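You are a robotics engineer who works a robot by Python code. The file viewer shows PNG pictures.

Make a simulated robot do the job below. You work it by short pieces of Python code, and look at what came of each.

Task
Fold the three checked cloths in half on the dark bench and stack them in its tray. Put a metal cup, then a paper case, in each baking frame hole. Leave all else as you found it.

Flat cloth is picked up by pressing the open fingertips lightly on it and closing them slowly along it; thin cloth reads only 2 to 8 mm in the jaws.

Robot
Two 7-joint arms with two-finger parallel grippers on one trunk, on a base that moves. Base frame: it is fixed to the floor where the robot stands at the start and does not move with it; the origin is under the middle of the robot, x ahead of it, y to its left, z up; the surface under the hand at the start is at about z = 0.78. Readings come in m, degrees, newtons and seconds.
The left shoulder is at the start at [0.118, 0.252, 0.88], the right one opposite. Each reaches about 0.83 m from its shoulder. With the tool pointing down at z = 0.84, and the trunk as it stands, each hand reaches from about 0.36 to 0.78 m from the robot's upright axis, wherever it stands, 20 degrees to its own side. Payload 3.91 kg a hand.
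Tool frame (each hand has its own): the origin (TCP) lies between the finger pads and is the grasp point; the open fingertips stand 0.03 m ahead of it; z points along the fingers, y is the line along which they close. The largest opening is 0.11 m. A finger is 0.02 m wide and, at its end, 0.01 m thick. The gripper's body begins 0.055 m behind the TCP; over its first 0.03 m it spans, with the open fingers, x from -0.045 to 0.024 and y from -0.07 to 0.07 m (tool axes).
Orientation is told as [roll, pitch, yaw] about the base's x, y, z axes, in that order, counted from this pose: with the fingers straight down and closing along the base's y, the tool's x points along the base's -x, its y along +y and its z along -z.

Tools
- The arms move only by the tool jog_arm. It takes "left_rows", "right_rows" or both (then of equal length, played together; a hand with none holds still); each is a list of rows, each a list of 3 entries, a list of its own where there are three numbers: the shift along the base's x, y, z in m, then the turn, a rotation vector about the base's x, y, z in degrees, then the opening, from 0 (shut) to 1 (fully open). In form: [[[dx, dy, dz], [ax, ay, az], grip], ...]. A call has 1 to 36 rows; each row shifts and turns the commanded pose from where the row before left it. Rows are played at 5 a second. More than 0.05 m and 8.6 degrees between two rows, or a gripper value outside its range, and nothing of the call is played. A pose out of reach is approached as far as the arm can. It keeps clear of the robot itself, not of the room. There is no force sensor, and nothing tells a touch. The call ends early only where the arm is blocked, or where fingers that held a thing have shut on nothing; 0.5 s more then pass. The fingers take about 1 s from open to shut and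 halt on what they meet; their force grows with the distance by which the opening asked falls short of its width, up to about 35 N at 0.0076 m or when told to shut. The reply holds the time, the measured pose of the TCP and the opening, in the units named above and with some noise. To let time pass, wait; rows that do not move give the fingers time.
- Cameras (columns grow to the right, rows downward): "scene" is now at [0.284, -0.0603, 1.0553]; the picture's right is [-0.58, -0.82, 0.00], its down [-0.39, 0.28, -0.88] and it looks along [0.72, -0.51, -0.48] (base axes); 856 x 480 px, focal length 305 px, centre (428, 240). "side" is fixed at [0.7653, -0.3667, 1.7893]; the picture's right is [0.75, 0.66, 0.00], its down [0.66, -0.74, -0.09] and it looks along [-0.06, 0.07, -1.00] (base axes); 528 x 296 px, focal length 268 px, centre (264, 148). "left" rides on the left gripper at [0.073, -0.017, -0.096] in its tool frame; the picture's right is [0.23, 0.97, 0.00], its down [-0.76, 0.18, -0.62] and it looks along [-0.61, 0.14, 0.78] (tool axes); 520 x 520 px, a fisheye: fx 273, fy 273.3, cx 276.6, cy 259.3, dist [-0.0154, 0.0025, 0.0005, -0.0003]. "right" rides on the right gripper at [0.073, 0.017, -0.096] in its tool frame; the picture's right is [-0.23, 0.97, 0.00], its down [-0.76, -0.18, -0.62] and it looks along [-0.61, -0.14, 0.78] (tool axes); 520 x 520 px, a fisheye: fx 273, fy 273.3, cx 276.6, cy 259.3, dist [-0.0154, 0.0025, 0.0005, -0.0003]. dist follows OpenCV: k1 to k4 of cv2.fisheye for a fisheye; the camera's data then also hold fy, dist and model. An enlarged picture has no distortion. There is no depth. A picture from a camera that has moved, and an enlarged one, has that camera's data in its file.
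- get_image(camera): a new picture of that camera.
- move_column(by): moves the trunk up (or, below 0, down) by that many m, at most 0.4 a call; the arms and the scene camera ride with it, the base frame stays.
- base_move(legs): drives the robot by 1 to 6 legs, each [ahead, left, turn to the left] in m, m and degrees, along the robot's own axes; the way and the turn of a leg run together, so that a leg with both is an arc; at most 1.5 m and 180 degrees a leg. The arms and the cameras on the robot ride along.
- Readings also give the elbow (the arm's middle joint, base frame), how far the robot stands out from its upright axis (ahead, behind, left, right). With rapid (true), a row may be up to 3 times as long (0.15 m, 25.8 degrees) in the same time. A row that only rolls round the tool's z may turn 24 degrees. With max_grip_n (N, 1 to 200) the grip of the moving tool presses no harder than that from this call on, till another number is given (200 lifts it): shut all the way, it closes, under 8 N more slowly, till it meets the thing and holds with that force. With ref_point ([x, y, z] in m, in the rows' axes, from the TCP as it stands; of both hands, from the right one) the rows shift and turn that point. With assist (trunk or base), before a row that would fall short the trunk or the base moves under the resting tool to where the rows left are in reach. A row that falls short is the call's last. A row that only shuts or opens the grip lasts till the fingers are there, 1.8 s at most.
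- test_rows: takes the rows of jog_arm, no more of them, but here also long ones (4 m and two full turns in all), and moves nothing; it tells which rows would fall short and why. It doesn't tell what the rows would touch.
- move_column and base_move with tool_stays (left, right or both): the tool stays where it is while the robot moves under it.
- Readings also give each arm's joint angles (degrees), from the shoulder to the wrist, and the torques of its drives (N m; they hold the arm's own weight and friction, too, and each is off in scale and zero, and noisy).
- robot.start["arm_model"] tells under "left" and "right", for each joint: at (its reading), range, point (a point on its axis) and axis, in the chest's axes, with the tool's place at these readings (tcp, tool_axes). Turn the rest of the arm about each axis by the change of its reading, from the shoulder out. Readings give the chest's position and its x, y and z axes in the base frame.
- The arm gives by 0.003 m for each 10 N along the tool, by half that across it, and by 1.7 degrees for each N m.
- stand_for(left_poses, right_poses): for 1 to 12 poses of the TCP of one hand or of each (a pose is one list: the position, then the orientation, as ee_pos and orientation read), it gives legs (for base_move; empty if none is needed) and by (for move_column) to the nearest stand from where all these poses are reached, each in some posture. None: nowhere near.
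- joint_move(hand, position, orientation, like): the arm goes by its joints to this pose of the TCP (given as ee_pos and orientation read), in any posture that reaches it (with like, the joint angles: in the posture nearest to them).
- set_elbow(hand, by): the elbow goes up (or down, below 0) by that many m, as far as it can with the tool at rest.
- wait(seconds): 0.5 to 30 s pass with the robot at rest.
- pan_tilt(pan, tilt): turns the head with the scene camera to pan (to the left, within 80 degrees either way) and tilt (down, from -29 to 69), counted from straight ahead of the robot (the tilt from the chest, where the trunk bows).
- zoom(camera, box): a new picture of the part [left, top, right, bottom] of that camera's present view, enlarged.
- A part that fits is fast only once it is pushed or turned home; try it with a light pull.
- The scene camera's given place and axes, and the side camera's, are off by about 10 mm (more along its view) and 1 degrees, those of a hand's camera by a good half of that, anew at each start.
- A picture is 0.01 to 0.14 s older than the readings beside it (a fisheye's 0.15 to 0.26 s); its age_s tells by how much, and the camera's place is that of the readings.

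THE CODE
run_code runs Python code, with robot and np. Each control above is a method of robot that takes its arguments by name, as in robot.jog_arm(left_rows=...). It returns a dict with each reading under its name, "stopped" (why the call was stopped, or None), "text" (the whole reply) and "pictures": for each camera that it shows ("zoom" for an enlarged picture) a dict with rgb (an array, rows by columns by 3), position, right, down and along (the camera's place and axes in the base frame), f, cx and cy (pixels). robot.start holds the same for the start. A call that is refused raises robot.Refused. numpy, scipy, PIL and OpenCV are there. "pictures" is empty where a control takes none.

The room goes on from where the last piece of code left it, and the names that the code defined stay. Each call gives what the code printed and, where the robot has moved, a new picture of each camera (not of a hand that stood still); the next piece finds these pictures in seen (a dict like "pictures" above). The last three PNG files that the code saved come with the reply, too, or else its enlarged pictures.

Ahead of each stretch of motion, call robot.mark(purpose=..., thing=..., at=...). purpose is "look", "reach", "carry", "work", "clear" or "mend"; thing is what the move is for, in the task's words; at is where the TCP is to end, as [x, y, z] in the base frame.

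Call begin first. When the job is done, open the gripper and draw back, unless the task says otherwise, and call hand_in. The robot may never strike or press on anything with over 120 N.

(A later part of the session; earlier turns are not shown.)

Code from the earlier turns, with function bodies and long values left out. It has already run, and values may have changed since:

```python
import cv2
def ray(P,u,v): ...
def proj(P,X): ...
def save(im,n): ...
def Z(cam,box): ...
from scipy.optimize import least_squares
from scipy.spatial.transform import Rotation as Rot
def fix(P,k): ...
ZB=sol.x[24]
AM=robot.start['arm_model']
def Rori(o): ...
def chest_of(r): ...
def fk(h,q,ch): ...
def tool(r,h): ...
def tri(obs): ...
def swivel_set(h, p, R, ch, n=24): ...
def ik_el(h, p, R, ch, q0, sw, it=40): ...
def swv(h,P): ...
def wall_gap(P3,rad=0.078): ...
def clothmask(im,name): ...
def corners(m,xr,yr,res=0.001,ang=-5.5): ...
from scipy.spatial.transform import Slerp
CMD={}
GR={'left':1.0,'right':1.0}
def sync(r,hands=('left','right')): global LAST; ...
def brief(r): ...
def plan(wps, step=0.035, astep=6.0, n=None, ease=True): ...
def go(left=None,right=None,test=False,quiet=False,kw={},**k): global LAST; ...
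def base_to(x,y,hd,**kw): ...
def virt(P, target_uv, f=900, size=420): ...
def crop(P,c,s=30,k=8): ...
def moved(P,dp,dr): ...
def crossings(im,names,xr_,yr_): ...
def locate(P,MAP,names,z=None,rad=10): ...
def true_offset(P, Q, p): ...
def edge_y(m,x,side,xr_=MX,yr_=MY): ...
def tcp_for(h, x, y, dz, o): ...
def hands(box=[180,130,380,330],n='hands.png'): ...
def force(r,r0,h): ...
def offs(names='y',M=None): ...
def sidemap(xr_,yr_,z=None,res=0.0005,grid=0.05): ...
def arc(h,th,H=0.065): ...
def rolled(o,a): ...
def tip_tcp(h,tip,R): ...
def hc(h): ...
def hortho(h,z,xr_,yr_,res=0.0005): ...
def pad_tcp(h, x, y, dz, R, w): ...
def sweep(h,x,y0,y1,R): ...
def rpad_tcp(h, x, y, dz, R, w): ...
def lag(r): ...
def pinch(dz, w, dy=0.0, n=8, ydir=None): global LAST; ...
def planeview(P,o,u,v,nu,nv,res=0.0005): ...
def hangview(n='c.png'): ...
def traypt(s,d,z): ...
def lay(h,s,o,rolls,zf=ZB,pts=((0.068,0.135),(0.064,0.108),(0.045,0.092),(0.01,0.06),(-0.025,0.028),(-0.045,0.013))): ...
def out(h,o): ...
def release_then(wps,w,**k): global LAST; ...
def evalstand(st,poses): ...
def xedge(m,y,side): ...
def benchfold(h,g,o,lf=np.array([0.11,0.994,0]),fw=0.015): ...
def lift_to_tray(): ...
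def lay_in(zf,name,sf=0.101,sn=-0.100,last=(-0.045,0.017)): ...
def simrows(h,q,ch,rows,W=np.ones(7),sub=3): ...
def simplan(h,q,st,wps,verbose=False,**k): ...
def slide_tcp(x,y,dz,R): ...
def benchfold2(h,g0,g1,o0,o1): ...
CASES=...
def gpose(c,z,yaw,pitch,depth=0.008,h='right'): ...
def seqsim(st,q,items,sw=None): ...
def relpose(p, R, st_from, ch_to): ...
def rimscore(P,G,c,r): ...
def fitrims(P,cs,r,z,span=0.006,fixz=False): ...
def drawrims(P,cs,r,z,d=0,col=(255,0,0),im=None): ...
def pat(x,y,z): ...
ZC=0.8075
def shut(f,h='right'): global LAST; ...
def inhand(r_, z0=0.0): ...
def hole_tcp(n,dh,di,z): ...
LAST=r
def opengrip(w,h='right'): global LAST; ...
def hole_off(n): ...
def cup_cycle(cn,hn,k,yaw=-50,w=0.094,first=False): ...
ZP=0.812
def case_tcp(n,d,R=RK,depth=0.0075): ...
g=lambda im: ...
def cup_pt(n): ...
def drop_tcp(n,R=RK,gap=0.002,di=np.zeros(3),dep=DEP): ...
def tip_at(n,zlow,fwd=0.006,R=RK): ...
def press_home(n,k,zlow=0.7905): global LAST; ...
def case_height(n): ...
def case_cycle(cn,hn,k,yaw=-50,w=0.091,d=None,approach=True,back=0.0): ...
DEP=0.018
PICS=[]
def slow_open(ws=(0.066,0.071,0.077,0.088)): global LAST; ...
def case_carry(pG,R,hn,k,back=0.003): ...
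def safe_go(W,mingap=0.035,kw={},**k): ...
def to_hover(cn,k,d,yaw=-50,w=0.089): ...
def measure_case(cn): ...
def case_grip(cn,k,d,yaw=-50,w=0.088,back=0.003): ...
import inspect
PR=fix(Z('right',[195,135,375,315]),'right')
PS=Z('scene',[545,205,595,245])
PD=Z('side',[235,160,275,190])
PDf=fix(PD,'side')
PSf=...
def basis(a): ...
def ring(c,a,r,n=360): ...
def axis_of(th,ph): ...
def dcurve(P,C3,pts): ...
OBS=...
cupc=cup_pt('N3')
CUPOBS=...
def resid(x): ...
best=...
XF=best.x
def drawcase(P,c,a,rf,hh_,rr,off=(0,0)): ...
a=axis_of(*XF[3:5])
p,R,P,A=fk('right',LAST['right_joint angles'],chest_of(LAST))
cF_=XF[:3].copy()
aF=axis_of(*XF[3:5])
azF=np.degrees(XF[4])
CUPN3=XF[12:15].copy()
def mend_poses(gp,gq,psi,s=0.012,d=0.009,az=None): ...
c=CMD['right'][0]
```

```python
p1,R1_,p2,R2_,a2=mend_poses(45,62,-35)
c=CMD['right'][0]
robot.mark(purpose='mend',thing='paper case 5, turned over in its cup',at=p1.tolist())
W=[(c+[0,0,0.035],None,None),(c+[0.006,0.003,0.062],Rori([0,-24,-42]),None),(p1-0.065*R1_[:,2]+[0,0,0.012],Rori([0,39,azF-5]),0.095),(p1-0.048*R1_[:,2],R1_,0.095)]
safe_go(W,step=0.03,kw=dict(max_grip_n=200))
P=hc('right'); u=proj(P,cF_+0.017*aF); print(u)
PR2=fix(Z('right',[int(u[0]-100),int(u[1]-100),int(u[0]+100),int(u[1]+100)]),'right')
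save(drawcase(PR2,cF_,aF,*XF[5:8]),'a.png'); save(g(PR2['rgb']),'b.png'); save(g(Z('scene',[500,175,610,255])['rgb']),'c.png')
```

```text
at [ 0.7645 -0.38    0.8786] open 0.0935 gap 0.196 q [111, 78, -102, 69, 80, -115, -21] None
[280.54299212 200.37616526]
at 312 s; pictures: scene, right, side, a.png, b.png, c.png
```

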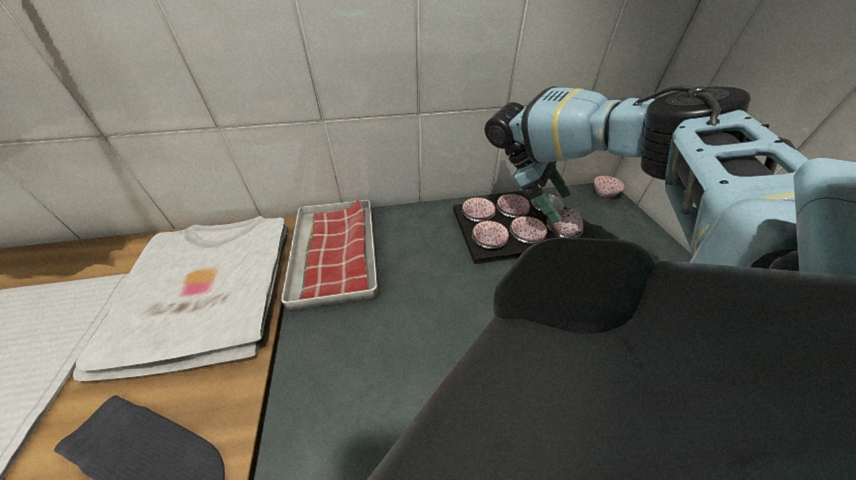

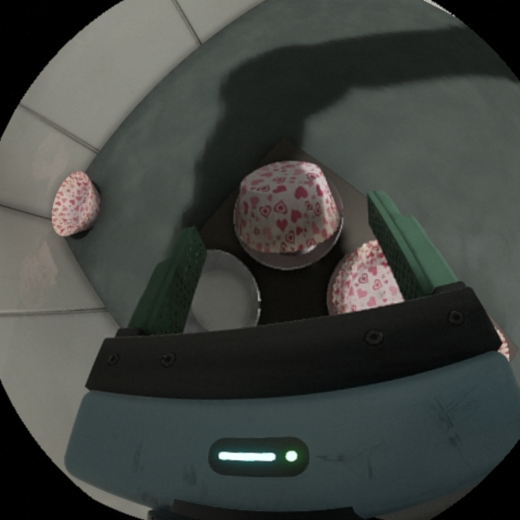

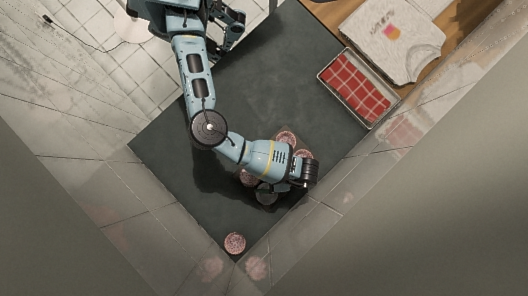

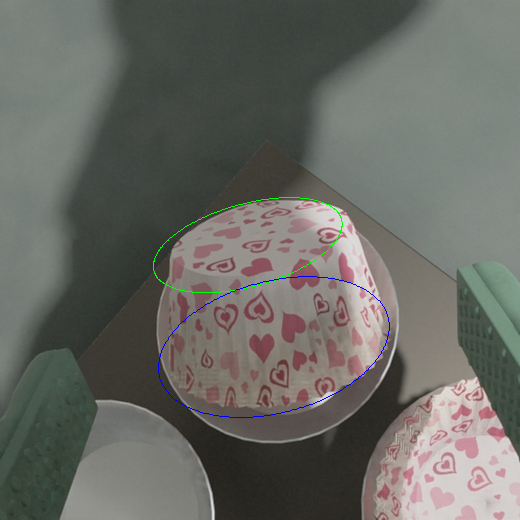

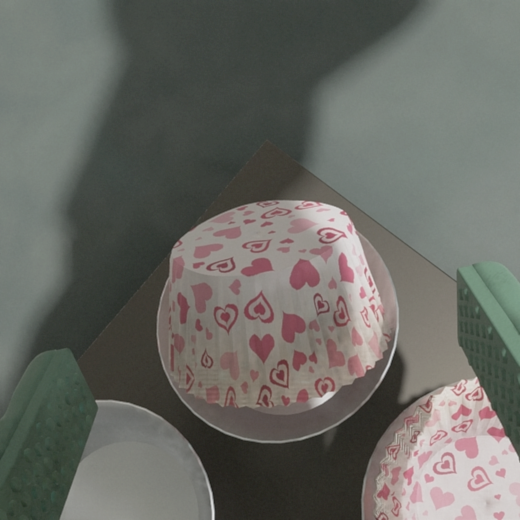

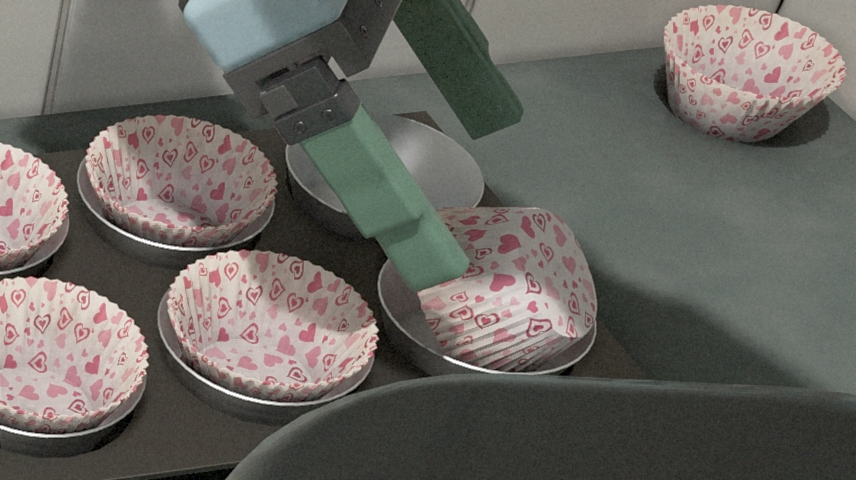

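```python
F2=[(172,250),(176,265),(190,274),(215,278),(250,274),(290,262),(320,248),(345,230),(350,217),(340,207),(310,201),(270,201),(230,211),(195,229),(178,242)]
Rm2=[(168,365),(180,388),(205,402),(240,407),(280,407),(320,398),(355,380),(380,358),(390,340)]
C2=[(157,330),(165,375),(195,413),(240,438),(280,442),(330,432),(375,395),(397,340),(395,290),(380,257),(362,235)]
def resid2(x):
    c=x[:3]; a=axis_of(x[3],x[4]); rf,hh_,rr=x[5:8]; sh=x[8:11]; cc=x[11:14]; rc_=0.04; up_=np.array([0,0,1.])
    o=[]
    for P,k,pts,w,j in OBS[:2]:
        o+=list(w*dcurve(P,ring(c,a,rf) if k=='f' else ring(c+hh_*a,a,rr),np.array(pts,float)))
    o+=list(dcurve(PR,ring(cc,up_,rc_),np.array(CUPOBS[0][1],float)))
    o+=list(dcurve(PR2,ring(c+sh,a,rf),np.array(F2,float)))+list(dcurve(PR2,ring(c+sh+hh_*a,a,rr),np.array(Rm2,float)))+list(dcurve(PR2,ring(cc+sh,up_,rc_),np.array(C2,float)))
    o+=[(rr-0.0378)*1000,(hh_-0.033)*500,(rf-0.025)*200,*(sh*200)]
    return np.array(o)
x0=np.r_[XF[:8],0,0,0,CUPN3]
s=least_squares(resid2,x0,x_scale=[1e-3]*3+[0.03,0.03]+[1e-3]*9,loss='soft_l1'); X2=s.x
print(round(s.cost,2),X2[:3].round(4),np.degrees(X2[3:5]).round(1),X2[5:8].round(4),'shift',X2[8:11].round(4),'cup',X2[11:].round(4))
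a=axis_of(*X2[3:5]); save(drawcase(PR2,X2[:3]+X2[8:11],a,*X2[5:8]),'a.png'); save(drawcase(PR,X2[:3],a,*X2[5:8]),'b.png')
# where the fingertips are seen against where they are reckoned
pt,Rt=tool(LAST,'right'); w=LAST['right_opening']
im=np.ascontiguousarray(g(PR2['rgb'])).copy()
for sy in (-1,1):
    for sx in (-1,1):
        for zz in (0.03,0.02):
            u=proj(PR2,pt+Rt@np.array([sx*0.0093,sy*w/2,zz])); cv2.circle(im,tuple(int(v) for v in u),3,(255,255,0),1)
save(im,'c.png')
print('case in tool axes',(Rt.T@(X2[:3]+X2[8:11]-pt)).round(4),(Rt.T@a).round(3))
```

```text
11.91 [ 0.7253 -0.4215  0.8387] [136.7  43.6] [0.0255 0.0345 0.037 ] shift [-0.0036  0.0019 -0.0011] cup [ 0.7391 -0.4102  0.8135]
case in tool axes [0.0124 0.0029 0.0701] [-0.999 -0.022  0.031]
at 312 s; pictures: a.png, b.png, c.png
```

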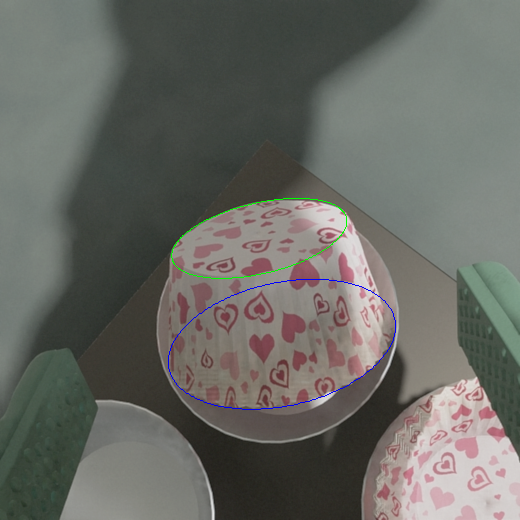

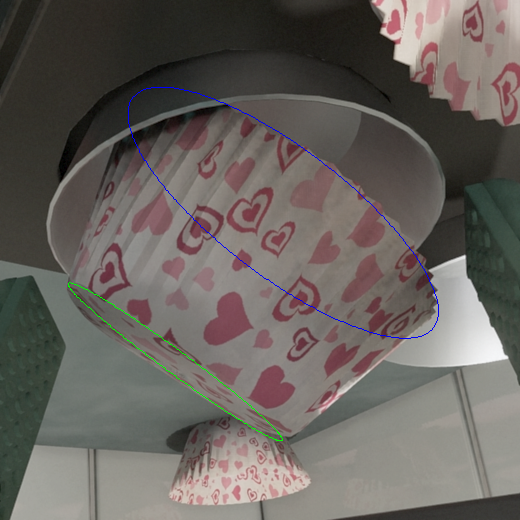

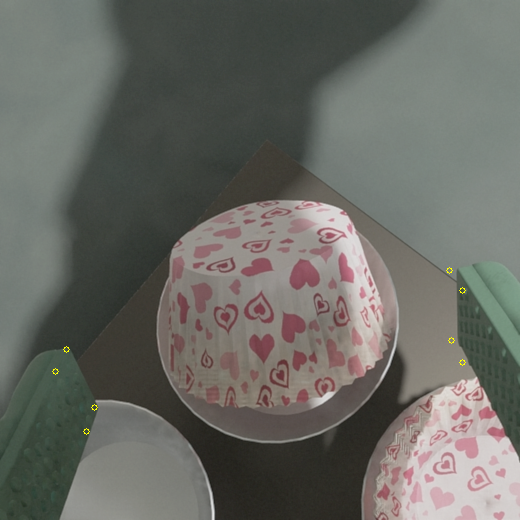

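```python
pt,Rt=CMD['right']
p1=pt+Rt@np.array([0.0,0.002,0.049])
robot.mark(purpose='mend',thing='paper case 5, turned over in its cup',at=p1.tolist())
safe_go([(pt+Rt@np.array([0,0.002,0.025]),Rt,0.088),(p1,Rt,0.082)],step=0.016)
PICS.clear(); PICS.append(Z('right',[175,105,395,325])['rgb'])
r=shut(1.5); PICS.append(Z('right',[175,105,395,325])['rgb']); save(g(np.hstack(PICS)),'a.png'); save(g(Z('scene',[520,185,610,255])['rgb']),'b.png')
```

```text
at [ 0.7391 -0.4038  0.8437] open 0.0832 gap 0.176 q [106, 82, -103, 73, 81, -109, -19] None
grip 0.0624 t 314.9 None
at 315 s; pictures: scene, right, side, a.png, b.png
```

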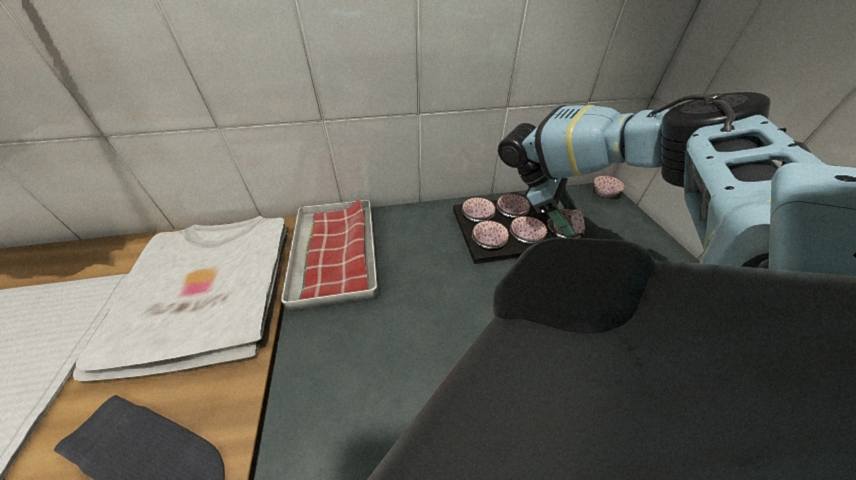

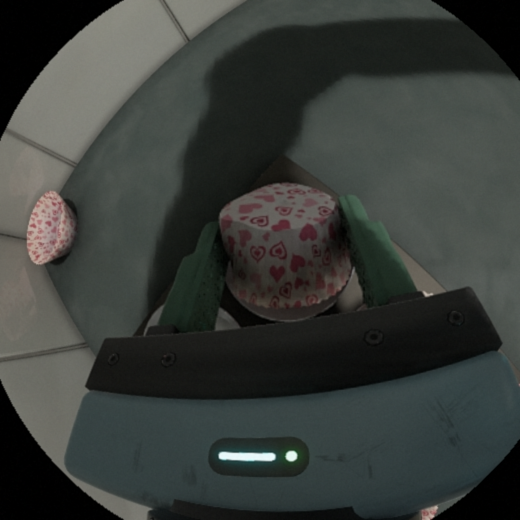

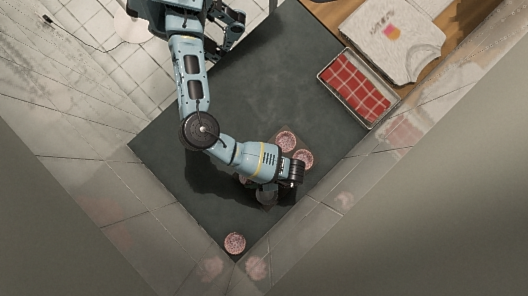

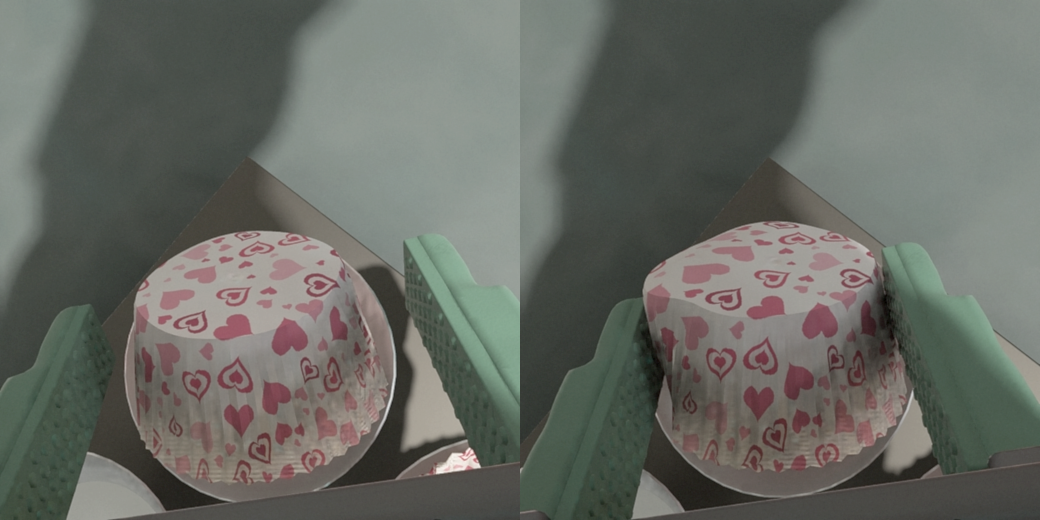

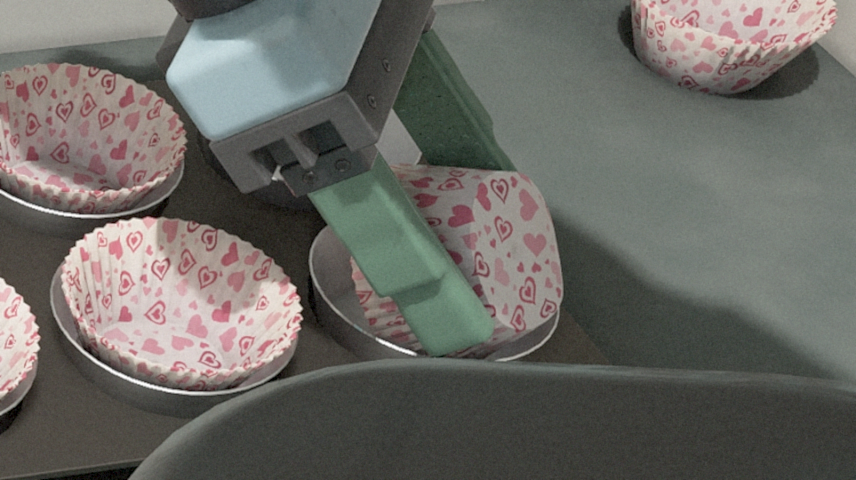

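```python
p1,R1_=CMD['right']; c1=p1+0.021*R1_[:,2]
_,_,p2,R2_,a2=mend_poses(45,62,-35); c2=p2+0.021*R2_[:,2]
Sl=Slerp([0,1],Rot.from_matrix(np.array([R1_,R2_])))
W=[(p1+[0,0,0.028],R1_,0)]
for t_,dz_ in ((0.12,0.046),(0.5,0.052),(0.88,0.044),(1.0,0.03)):
    Rt=Sl(t_).as_matrix(); cc=c1+(c2-c1)*t_+[0,0,dz_]; W.append((cc-0.021*Rt[:,2],Rt,0))
BODY=np.array([[x,y,z] for x in (-0.045,0.024) for y in (-0.07,0.07) for z in (-0.055,-0.085)]); CAMB=np.array([[x,y,z] for x in (0.06,0.092) for y in (0.0,0.034) for z in (-0.115,-0.085)])
for p,R,_ in W+[(p2,R2_,0)]:
    cb=p+CAMB@R.T; print(p.round(3),'body min z %.3f'%(p+BODY@R.T)[:,2].min(),'cam',cb[cb[:,2].argmin()].round(3))
q2,info=simplan('right',LAST['right_joint angles'],chest_of(LAST),W+[(p2,R2_,0)]); print(info,q2.round(0))
rows,_=plan({'right':W},step=0.02,astep=6.5); print(len(rows['right_rows']),robot.test_rows(**rows)['text'])
```

```text
[ 0.739 -0.404  0.872] body min z 0.879 cam [ 0.752 -0.391  0.975]
[ 0.738 -0.405  0.892] body min z 0.903 cam [ 0.707 -0.368  0.991]
[ 0.732 -0.407  0.9  ] body min z 0.922 cam [ 0.624 -0.36   0.954]
[ 0.727 -0.404  0.885] body min z 0.891 cam [ 0.632 -0.319  0.862]
[ 0.727 -0.403  0.867] body min z 0.872 cam [ 0.63  -0.335  0.826]
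[ 0.727 -0.403  0.837] body min z 0.842 cam [ 0.63  -0.335  0.796]
gap 0.057 err 0.000 J2 82..119 J4 74..127 J6 -113 J7 -19..112 J5 -2..80 elbow z 1.08 sw 106 [ 130.  115. -137.  123.   -2.  -75.  112.]
26 every row is in reach
at 315 s; pictures: scene, side
```

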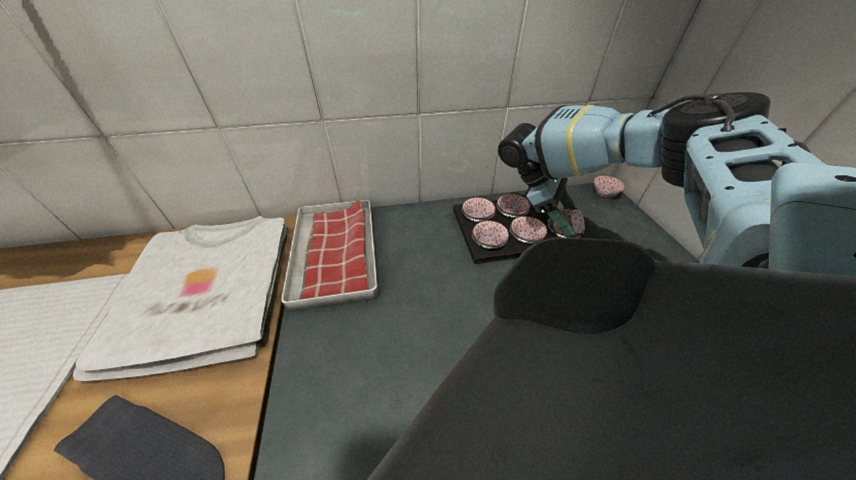

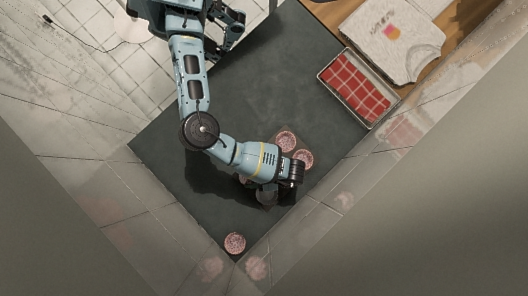

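```python
robot.mark(purpose='mend',thing='paper case 5: turn it upright into its cup',at=p2.tolist())
safe_go(W,step=0.02,astep=6.5)
PR3=fix(Z('right',[165,65,415,315]),'right'); save(g(PR3['rgb']),'a.png')
PS3=Z('scene',[520,170,610,250]); save(g(PS3['rgb']),'b.png')
PD3=Z('side',[225,150,295,200]); save(g(PD3['rgb']),'c.png')
```

```text
at [ 0.7268 -0.4026  0.8671] open 0.0586 gap 0.062 q [134, 120, -133, 127, 0, -76, 103] None
at 320 s; pictures: scene, right, side, a.png, b.png, c.png
```

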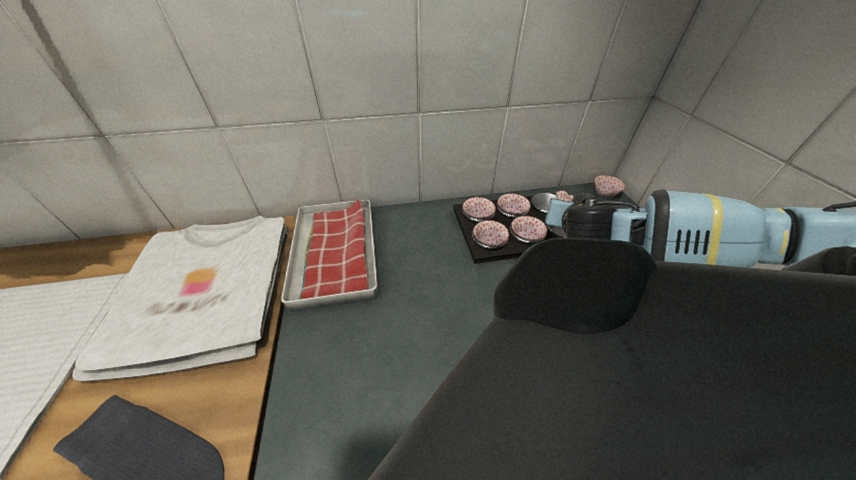

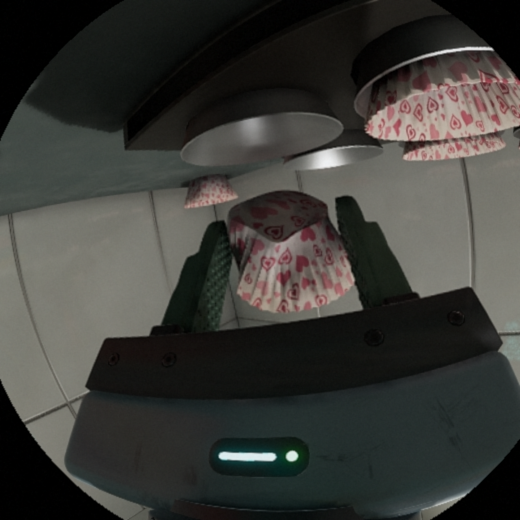

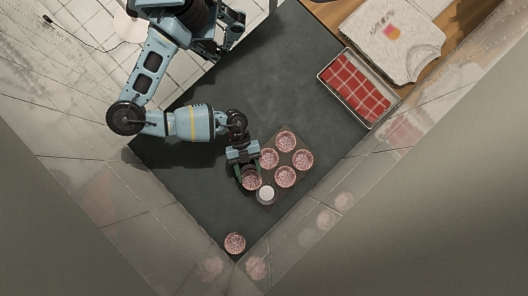

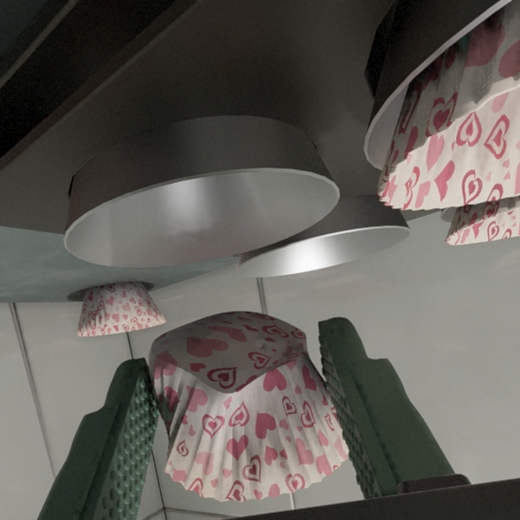

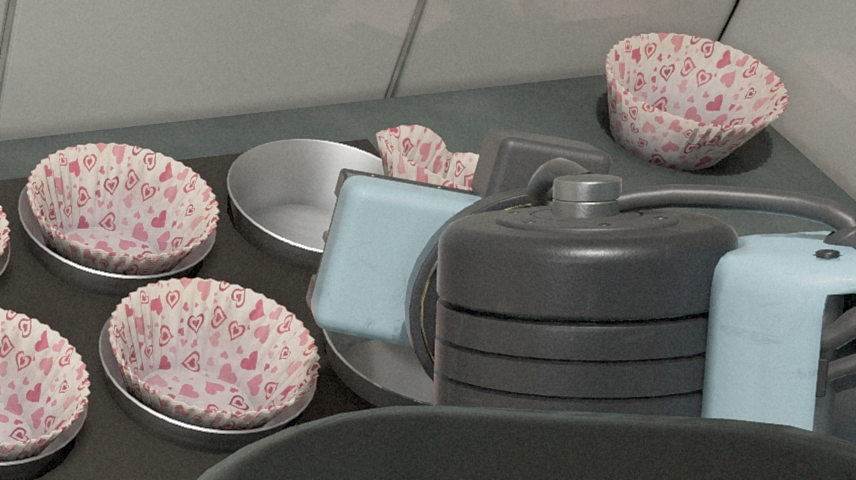

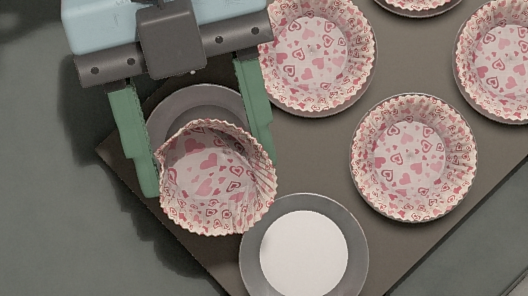

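```python
PD4=fix(Z('side',[232,160,274,186]),'side'); save(g(PD4['rgb']),'b.png')
C3=[(65,240),(85,212),(130,190),(200,173),(260,168),(320,175),(339,192),(325,218),(280,240),(220,258),(150,267),(90,262)]
F3_=[(150,355),(165,335),(200,318),(250,312),(290,322),(306,340),(303,355),(275,368),(245,385),(228,393),(205,383),(175,368)]
Rm3=[(166,465),(190,490),(230,501),(275,496),(315,480),(348,458)]
up_=np.array([0,0,1.])
s=least_squares(lambda x:dcurve(PR3,ring(x,up_,0.04),np.array(C3,float)),CUPN3+[0.001,0.001,0],x_scale=1e-3); CUP3=s.x; print('cup',CUP3.round(4),s.cost)
pt,Rt=tool(LAST,'right'); cc=pt+0.021*Rt[:,2]
def r3(x):
    a=axis_of(x[3],x[4]); return np.r_[dcurve(PR3,ring(x[:3],a,0.0255),np.array(F3_,float)),dcurve(PR3,ring(x[:3]+0.0345*a,a,0.036),np.array(Rm3,float))]
s=least_squares(r3,np.r_[cc+[0,0,-0.012],0.5,-0.6],x_scale=[1e-3]*3+[0.03]*2); X3=s.x; a3=axis_of(*X3[3:5])
print('case floor',X3[:3].round(4),np.degrees(X3[3:]).round(0),s.cost,'pad centre',cc.round(4))
im=drawcase(PR3,X3[:3],a3,0.0255,0.0345,0.036); cv2.polylines(im,[proj(PR3,ring(CUP3,up_,0.04)).astype(np.int32)],True,(255,255,0),1); save(im,'a.png')
im=drawcase(PD4,X3[:3],a3,0.0255,0.0345,0.036); cv2.polylines(im,[proj(PD4,ring(CUP3,up_,0.04)).astype(np.int32)],True,(255,255,0),1); save(im,'c.png')
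```

```text
cup [ 0.7356 -0.4087  0.8128] 4.436429756619519
case floor [ 0.7409 -0.4089  0.8464] [ 25. -41.] 31.32704500675145 pad centre [ 0.7421 -0.4132  0.8573]
at 320 s; pictures: b.png, a.png, c.png
```

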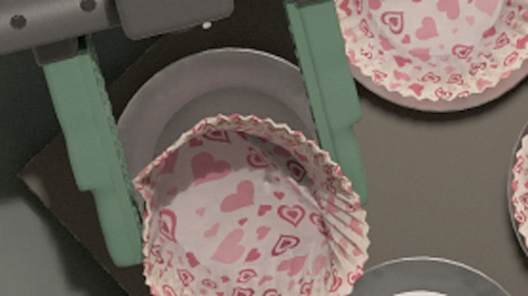

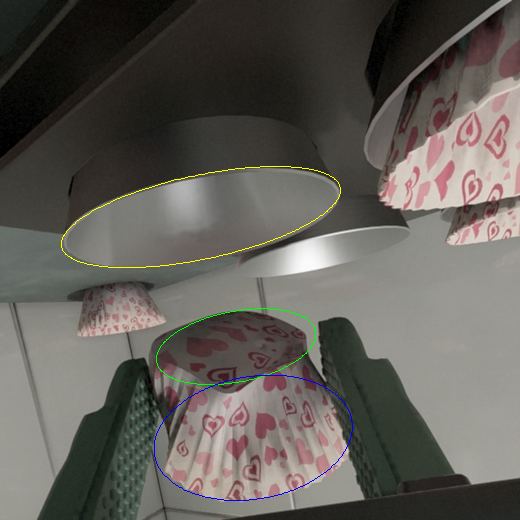

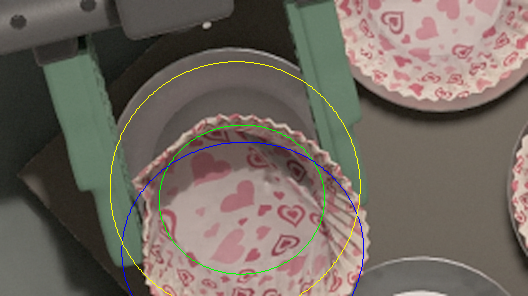

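```python
pt,Rt=CMD['right']; p2=pt+np.array([-0.0080,0.0052,-0.030])
robot.mark(purpose='mend',thing='paper case 5: set it upright in its cup',at=p2.tolist())
safe_go([(p2+[0,0,0.016],Rt,0),(p2,Rt,0)],step=0.013)
save(g(Z('right',[165,115,415,365])['rgb']),'a.png'); save(g(Z('side',[225,150,281,186])['rgb']),'c.png')
```

```text
at [ 0.7187 -0.3972  0.8368] open 0.0586 gap 0.068 q [127, 114, -137, 125, -3, -77, 115] None
at 322 s; pictures: scene, right, side, a.png, c.png
```

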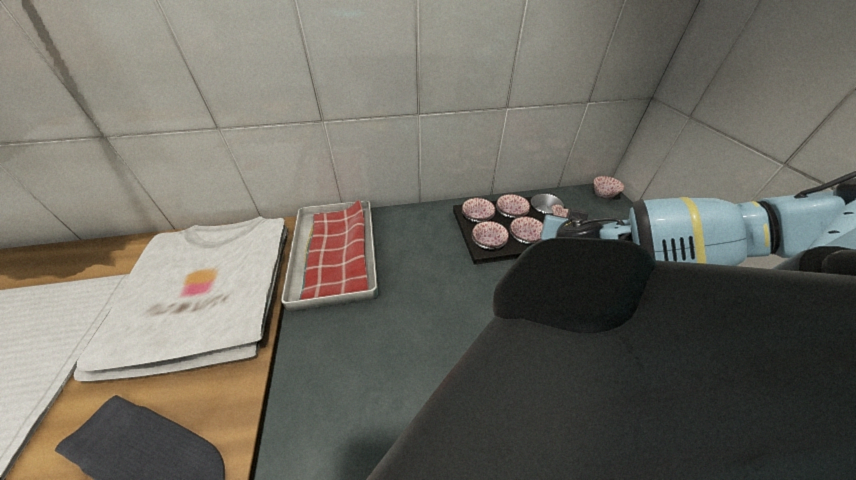

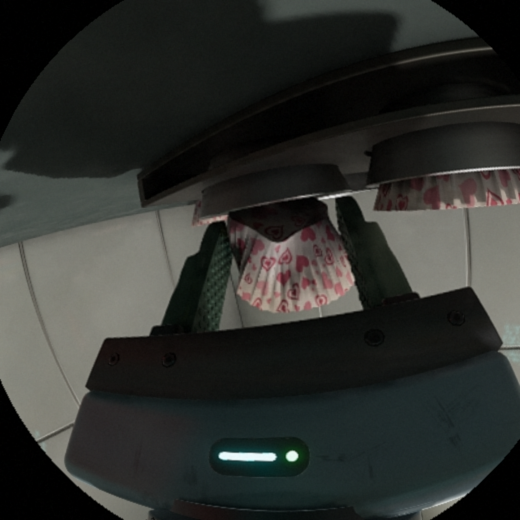

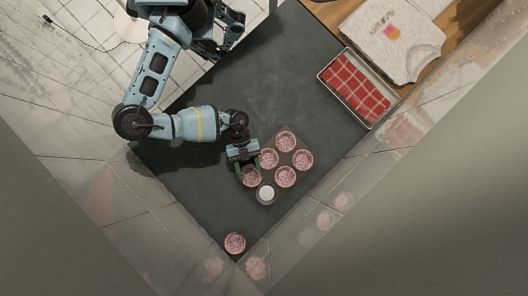

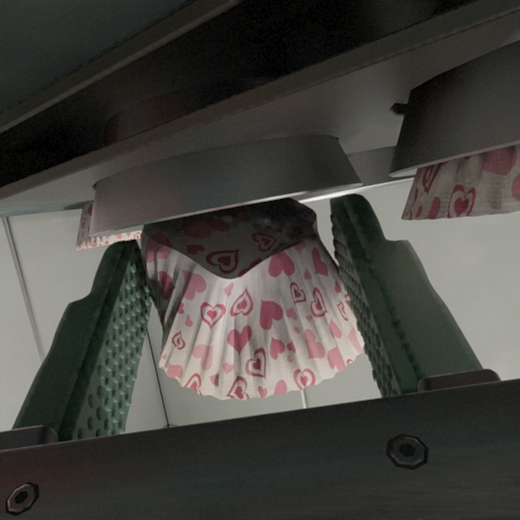

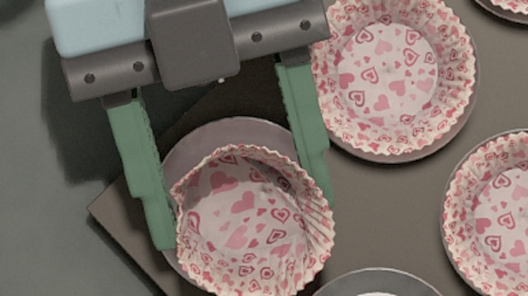

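```python
robot.mark(purpose='mend',thing='paper case 5: let it down into its cup',at=p2.tolist())
def slower_open(w0,w1=0.082,dw=0.0033):
    global LAST
    ws=np.arange(w0+dw,w1+dw,dw); rows=[]
    for i,w in enumerate(ws):
        rows.append([[0,0,0.0001],[0,0,0],float(w/0.11)]); 
        if w<0.074: rows.append([[0,0,-0.0001],[0,0,0],float(w/0.11)])
    r=robot.jog_arm(right_rows=rows); LAST=r; GR['right']=float(ws[-1]/0.11); CMD['right']=(CMD['right'][0]+np.sum([x[0] for x in rows],0),CMD['right'][1]); print('open',r['right_opening'],r['stopped'],len(rows)); return r
slower_open(0.0586)
save(g(Z('right',[165,115,415,365])['rgb']),'a.png'); save(g(Z('side',[225,155,281,191])['rgb']),'c.png')
```

```text
open 0.0855 None 12
at 324 s; pictures: scene, right, side, a.png, c.png
```

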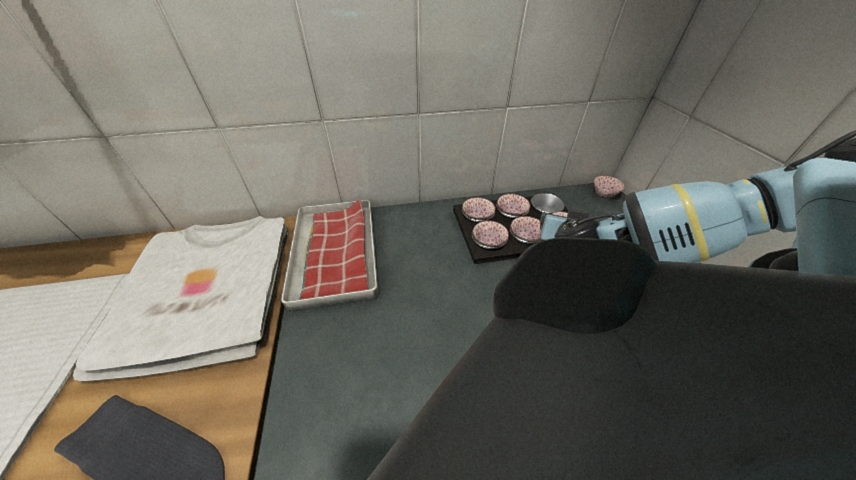

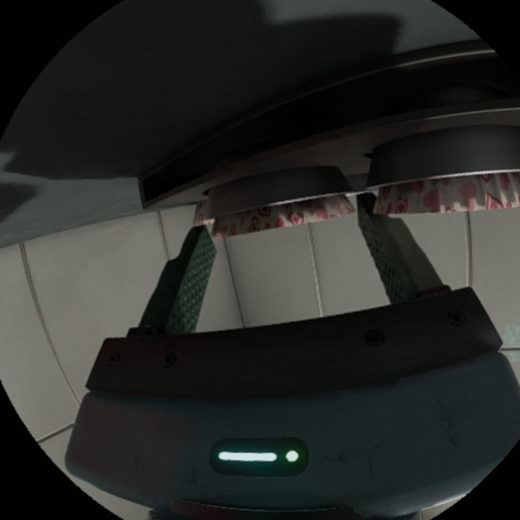

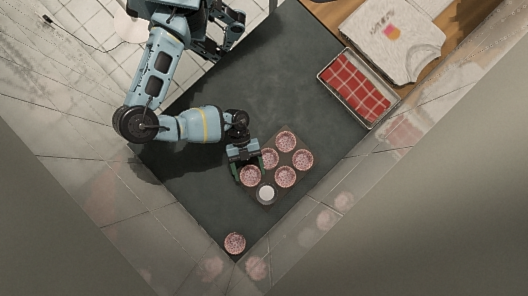

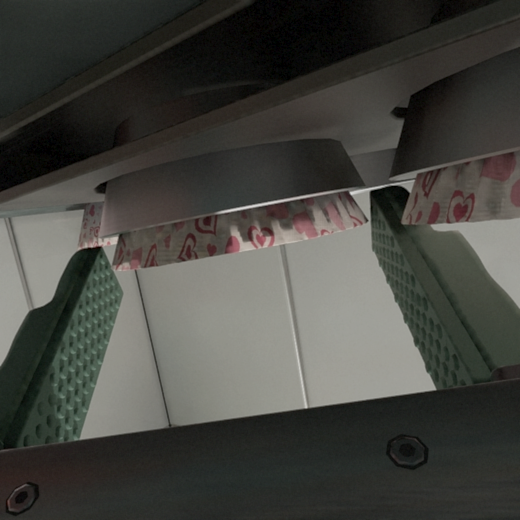

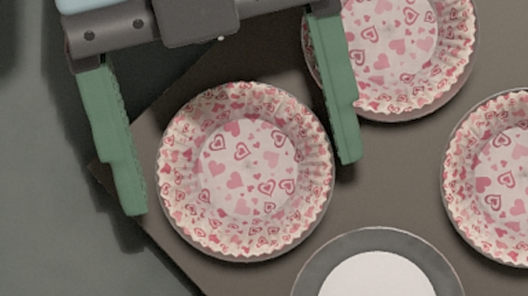

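```python
d=np.array([0.0045,-0.004,0.0015])
R=Rori([0,-30,-48]); pG=case_tcp('FR',d,R,DEP); c=CMD['right'][0]; u=(pG-c)*[1,1,0]; u/=np.linalg.norm(u); f=R[:,2]*[1,1,0]; f/=np.linalg.norm(f)
pG=pG-0.003*f
robot.mark(purpose='reach',thing='paper case 6',at=pG.tolist())
safe_go([(c+[0,0,0.022],None,None),(np.r_[(c+0.025*u)[:2],0.888],Rori([0,-55,-38]),0.085),(pG-0.04*u+[0,0,0.06],R,0.085),(pG-0.008*f+[0,0,0.04],R,0.085)],step=0.03,kw=dict(max_grip_n=200))
Pk,dm=measure_case('FR')
im=np.ascontiguousarray(g(Pk['rgb'])).copy()
cv2.polylines(im,[proj(Pk,ring(np.array([*CASES['FR'],0.813])+dm,up_,0.0378)).astype(np.int32)],True,(0,0,255),1); save(im,'a.png')
save(g(Z('scene',[560,130,680,220])['rgb']),'b.png'); save(g(Z('side',[200,215,280,270])['rgb']),'c.png')
```

```text
at [ 0.8448 -0.6132  0.8639] open 0.0855 gap 0.112 q [110, 98, -105, 55, 81, -50, 50] None
FR 0.813 [ 7.3 -5.2  0. ] 0.5
FR 0.8145 [ 6. -3.  0.] 0.49
at 327 s; pictures: scene, right, side, a.png, b.png, c.png
```

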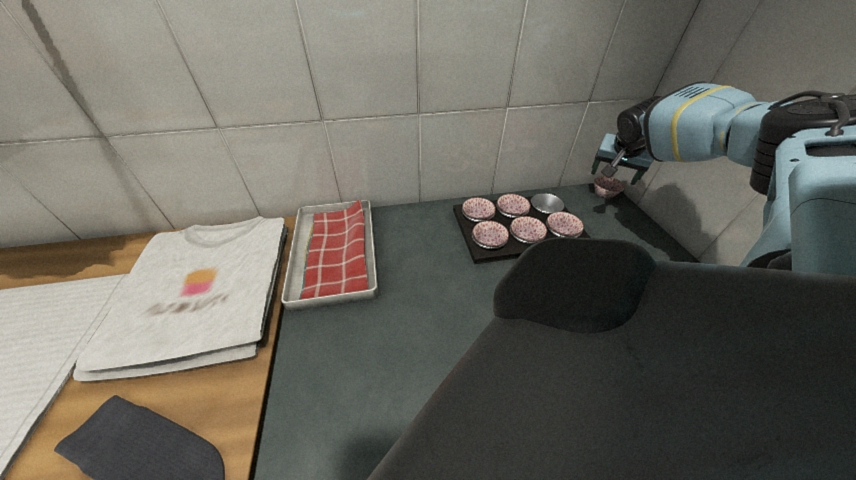

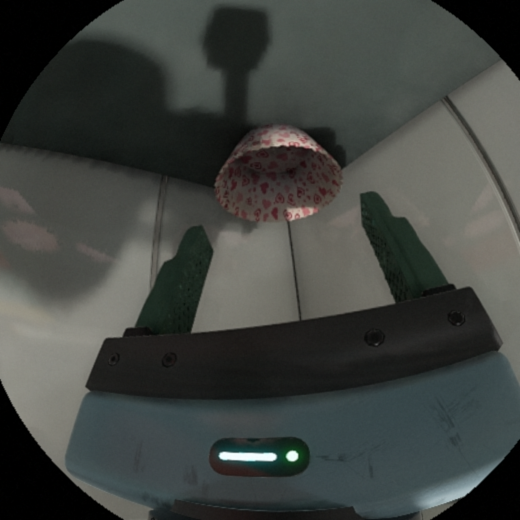

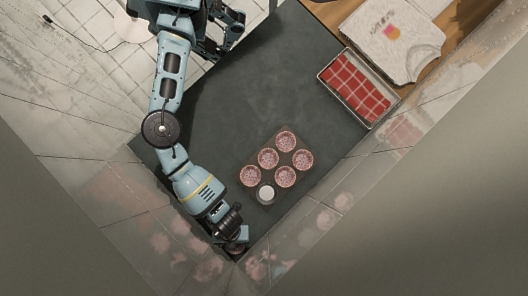

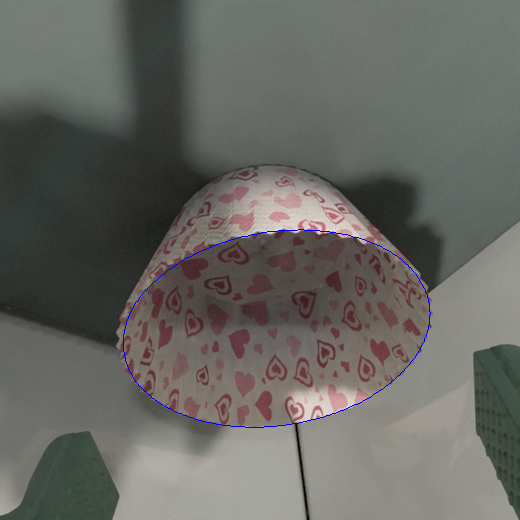

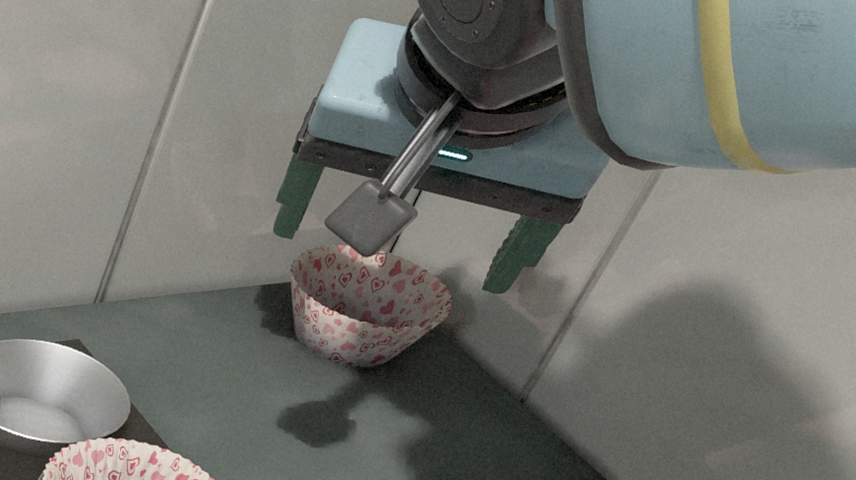

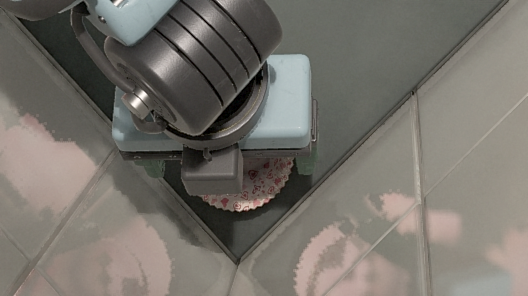

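```python
d=np.array([0.0043,-0.005,0.0015])
R=Rori([0,-30,-48]); f=R[:,2]*[1,1,0]; f/=np.linalg.norm(f); pG=case_tcp('FR',d,R,DEP)-0.003*f
def hitz(P,u,v,z): r_=ray(P,u,v); return P['position']+r_*(z-P['position'][2])/r_[2]
for zb in (0.7800,0.7826):
    rw=[hitz(Pk,*p,zb)[:2] for p in ((0,313),(118,346))]; bw=[hitz(Pk,*p,zb)[:2] for p in ((430,292),(520,220))]
    def dist(L,p): t=L[1]-L[0]; t/=np.linalg.norm(t); n=np.array([-t[1],t[0]]); n*=np.sign(n@(np.array([0.7,-0.5])-L[0])); return (p[:,:2]-L[0])@n
    w=0.085
    FING=np.array([[x,sy*(w/2+t_),z] for x in (-0.01,0.01) for sy in (-1,1) for t_,z in ((0.01,0.03),(0.016,0.008))]+[[x,y,-0.055] for x in (-0.026,0.024) for y in (-0.07,0.07)]+[[-0.045,y,-0.055] for y in (-0.018,0.018)])
    pts=pG+FING@R.T
    print(zb,np.round(rw,3).tolist(),np.round(bw,3).tolist(),'case to walls',dist(rw,(np.array([[*CASES['FR'],0]])+d)).round(4),dist(bw,(np.array([[*CASES['FR'],0]])+d)).round(4),'hand to walls',dist(rw,pts).min().round(4),dist(bw,pts).min().round(4))
```

```text
0.78 [[0.802, -0.68], [0.837, -0.682]] [[0.915, -0.621], [0.918, -0.59]] case to walls [0.0553] [0.0577] hand to walls 0.0079 0.0115
0.7826 [[0.801, -0.677], [0.836, -0.679]] [[0.913, -0.619], [0.916, -0.588]] case to walls [0.0521] [0.0548] hand to walls 0.0047 0.0086
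at 327 s; pictures: none, as the robot has not moved
```

```python
pG,R=case_grip('FR',6,np.array([0.0045,-0.0045,0.0015]),yaw=-48,w=0.085,back=0.003)
save(g(Z('scene',[570,150,660,215])['rgb']),'b.png')
```

```text
at [ 0.8513 -0.6206  0.8241] open 0.0855 gap 0.132 q [105, 92, -113, 46, 94, -41, 46] None
grip 0.0638 t 330.4 None
at 330 s; pictures: scene, right, side, a.png, b.png
```

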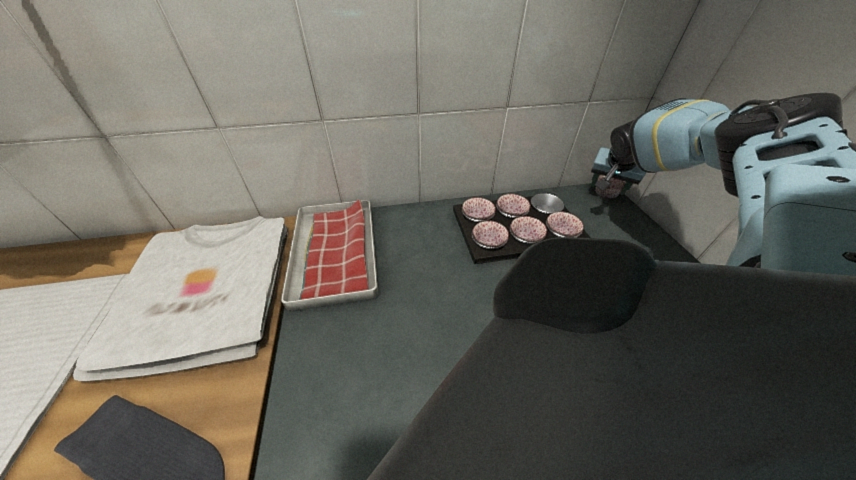

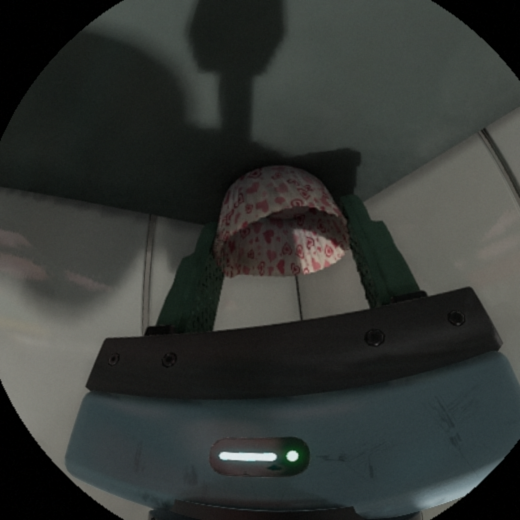

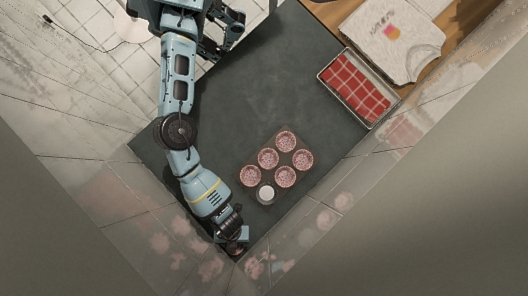

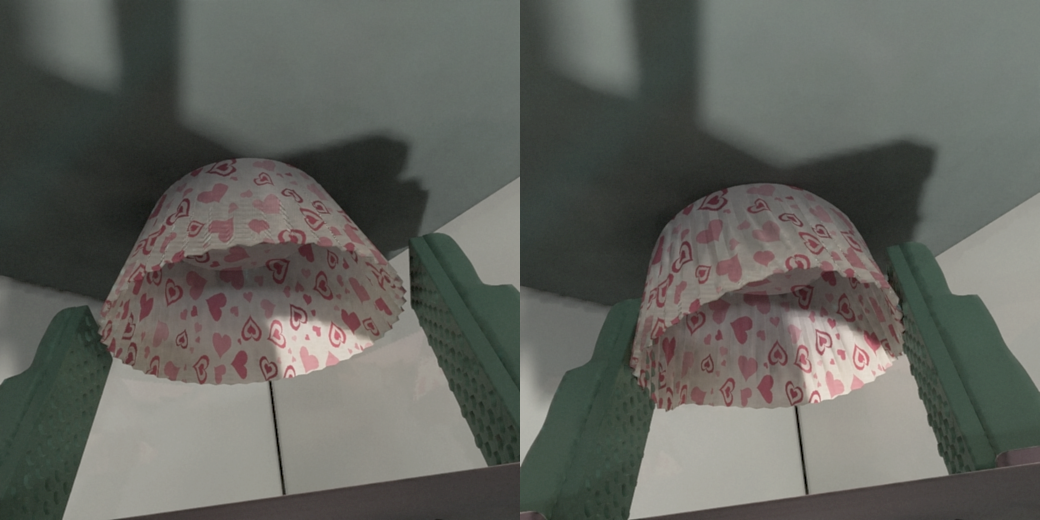

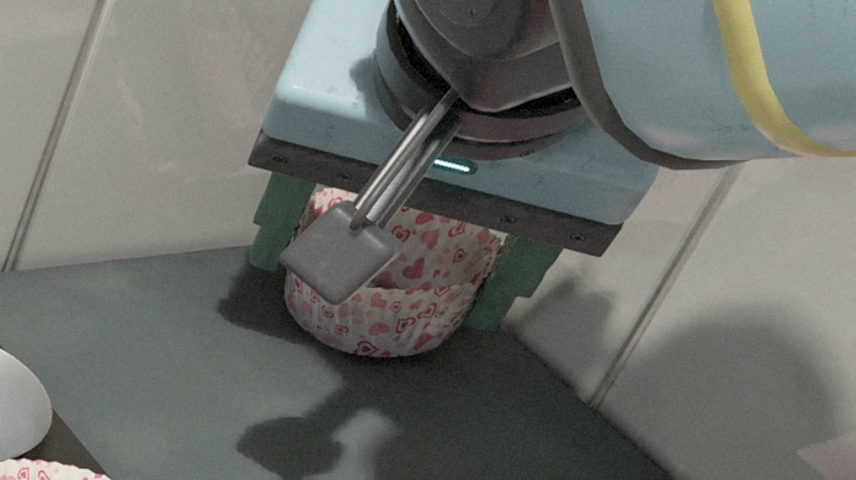

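```python
pP=case_carry(pG,R,'F3',6)
save(g(Z('side',[240,172,296,212])['rgb']),'c.png')
```

```text
!! off target right [ 0.0299 -0.1988  0.0278]
  at [ 0.8491 -0.6092  0.873 ] open 0.0485 gap 0.113 q [109, 98, -102, 56, 80, -52, 50] stopped in row 4 (right hand): the held thing left the tool; the commanded pose is now the measured one
Traceback (most recent call last):
  File "code103", line 1, in <module>
    pP=case_carry(pG,R,'F3',6)
  File "code81", line 20, in case_carry
    safe_go([(pG+[0,0,0.03],R,0),(pG+0.022*u+[0,0,0.057],R,0),(pP-0.022*u+[0,0,0.034],RK,0),(pP+[0,0,0.016],RK,0),(pP,RK,0)],step=0.02)
    ~~~~~~~^^^^^^^^^^^^^^^^^^^^^^^^^^^^^^^^^^^^^^^^^^^^^^^^^^^^^^^^^^^^^^^^^^^^^^^^^^^^^^^^^^^^^^^^^^^^^^^^^^^^^^^^^^^^^^^^^^^^^^^^^^^^
  File "code82", line 8, in safe_go
    if r['stopped']: raise RuntimeError(r['stopped'])
                     ^^^^^^^^^^^^^^^^^^^^^^^^^^^^^^^^
RuntimeError: stopped in row 4 (right hand): the held thing left the tool; the commanded pose is now the measured one
at 332 s; pictures: scene, right, side
```

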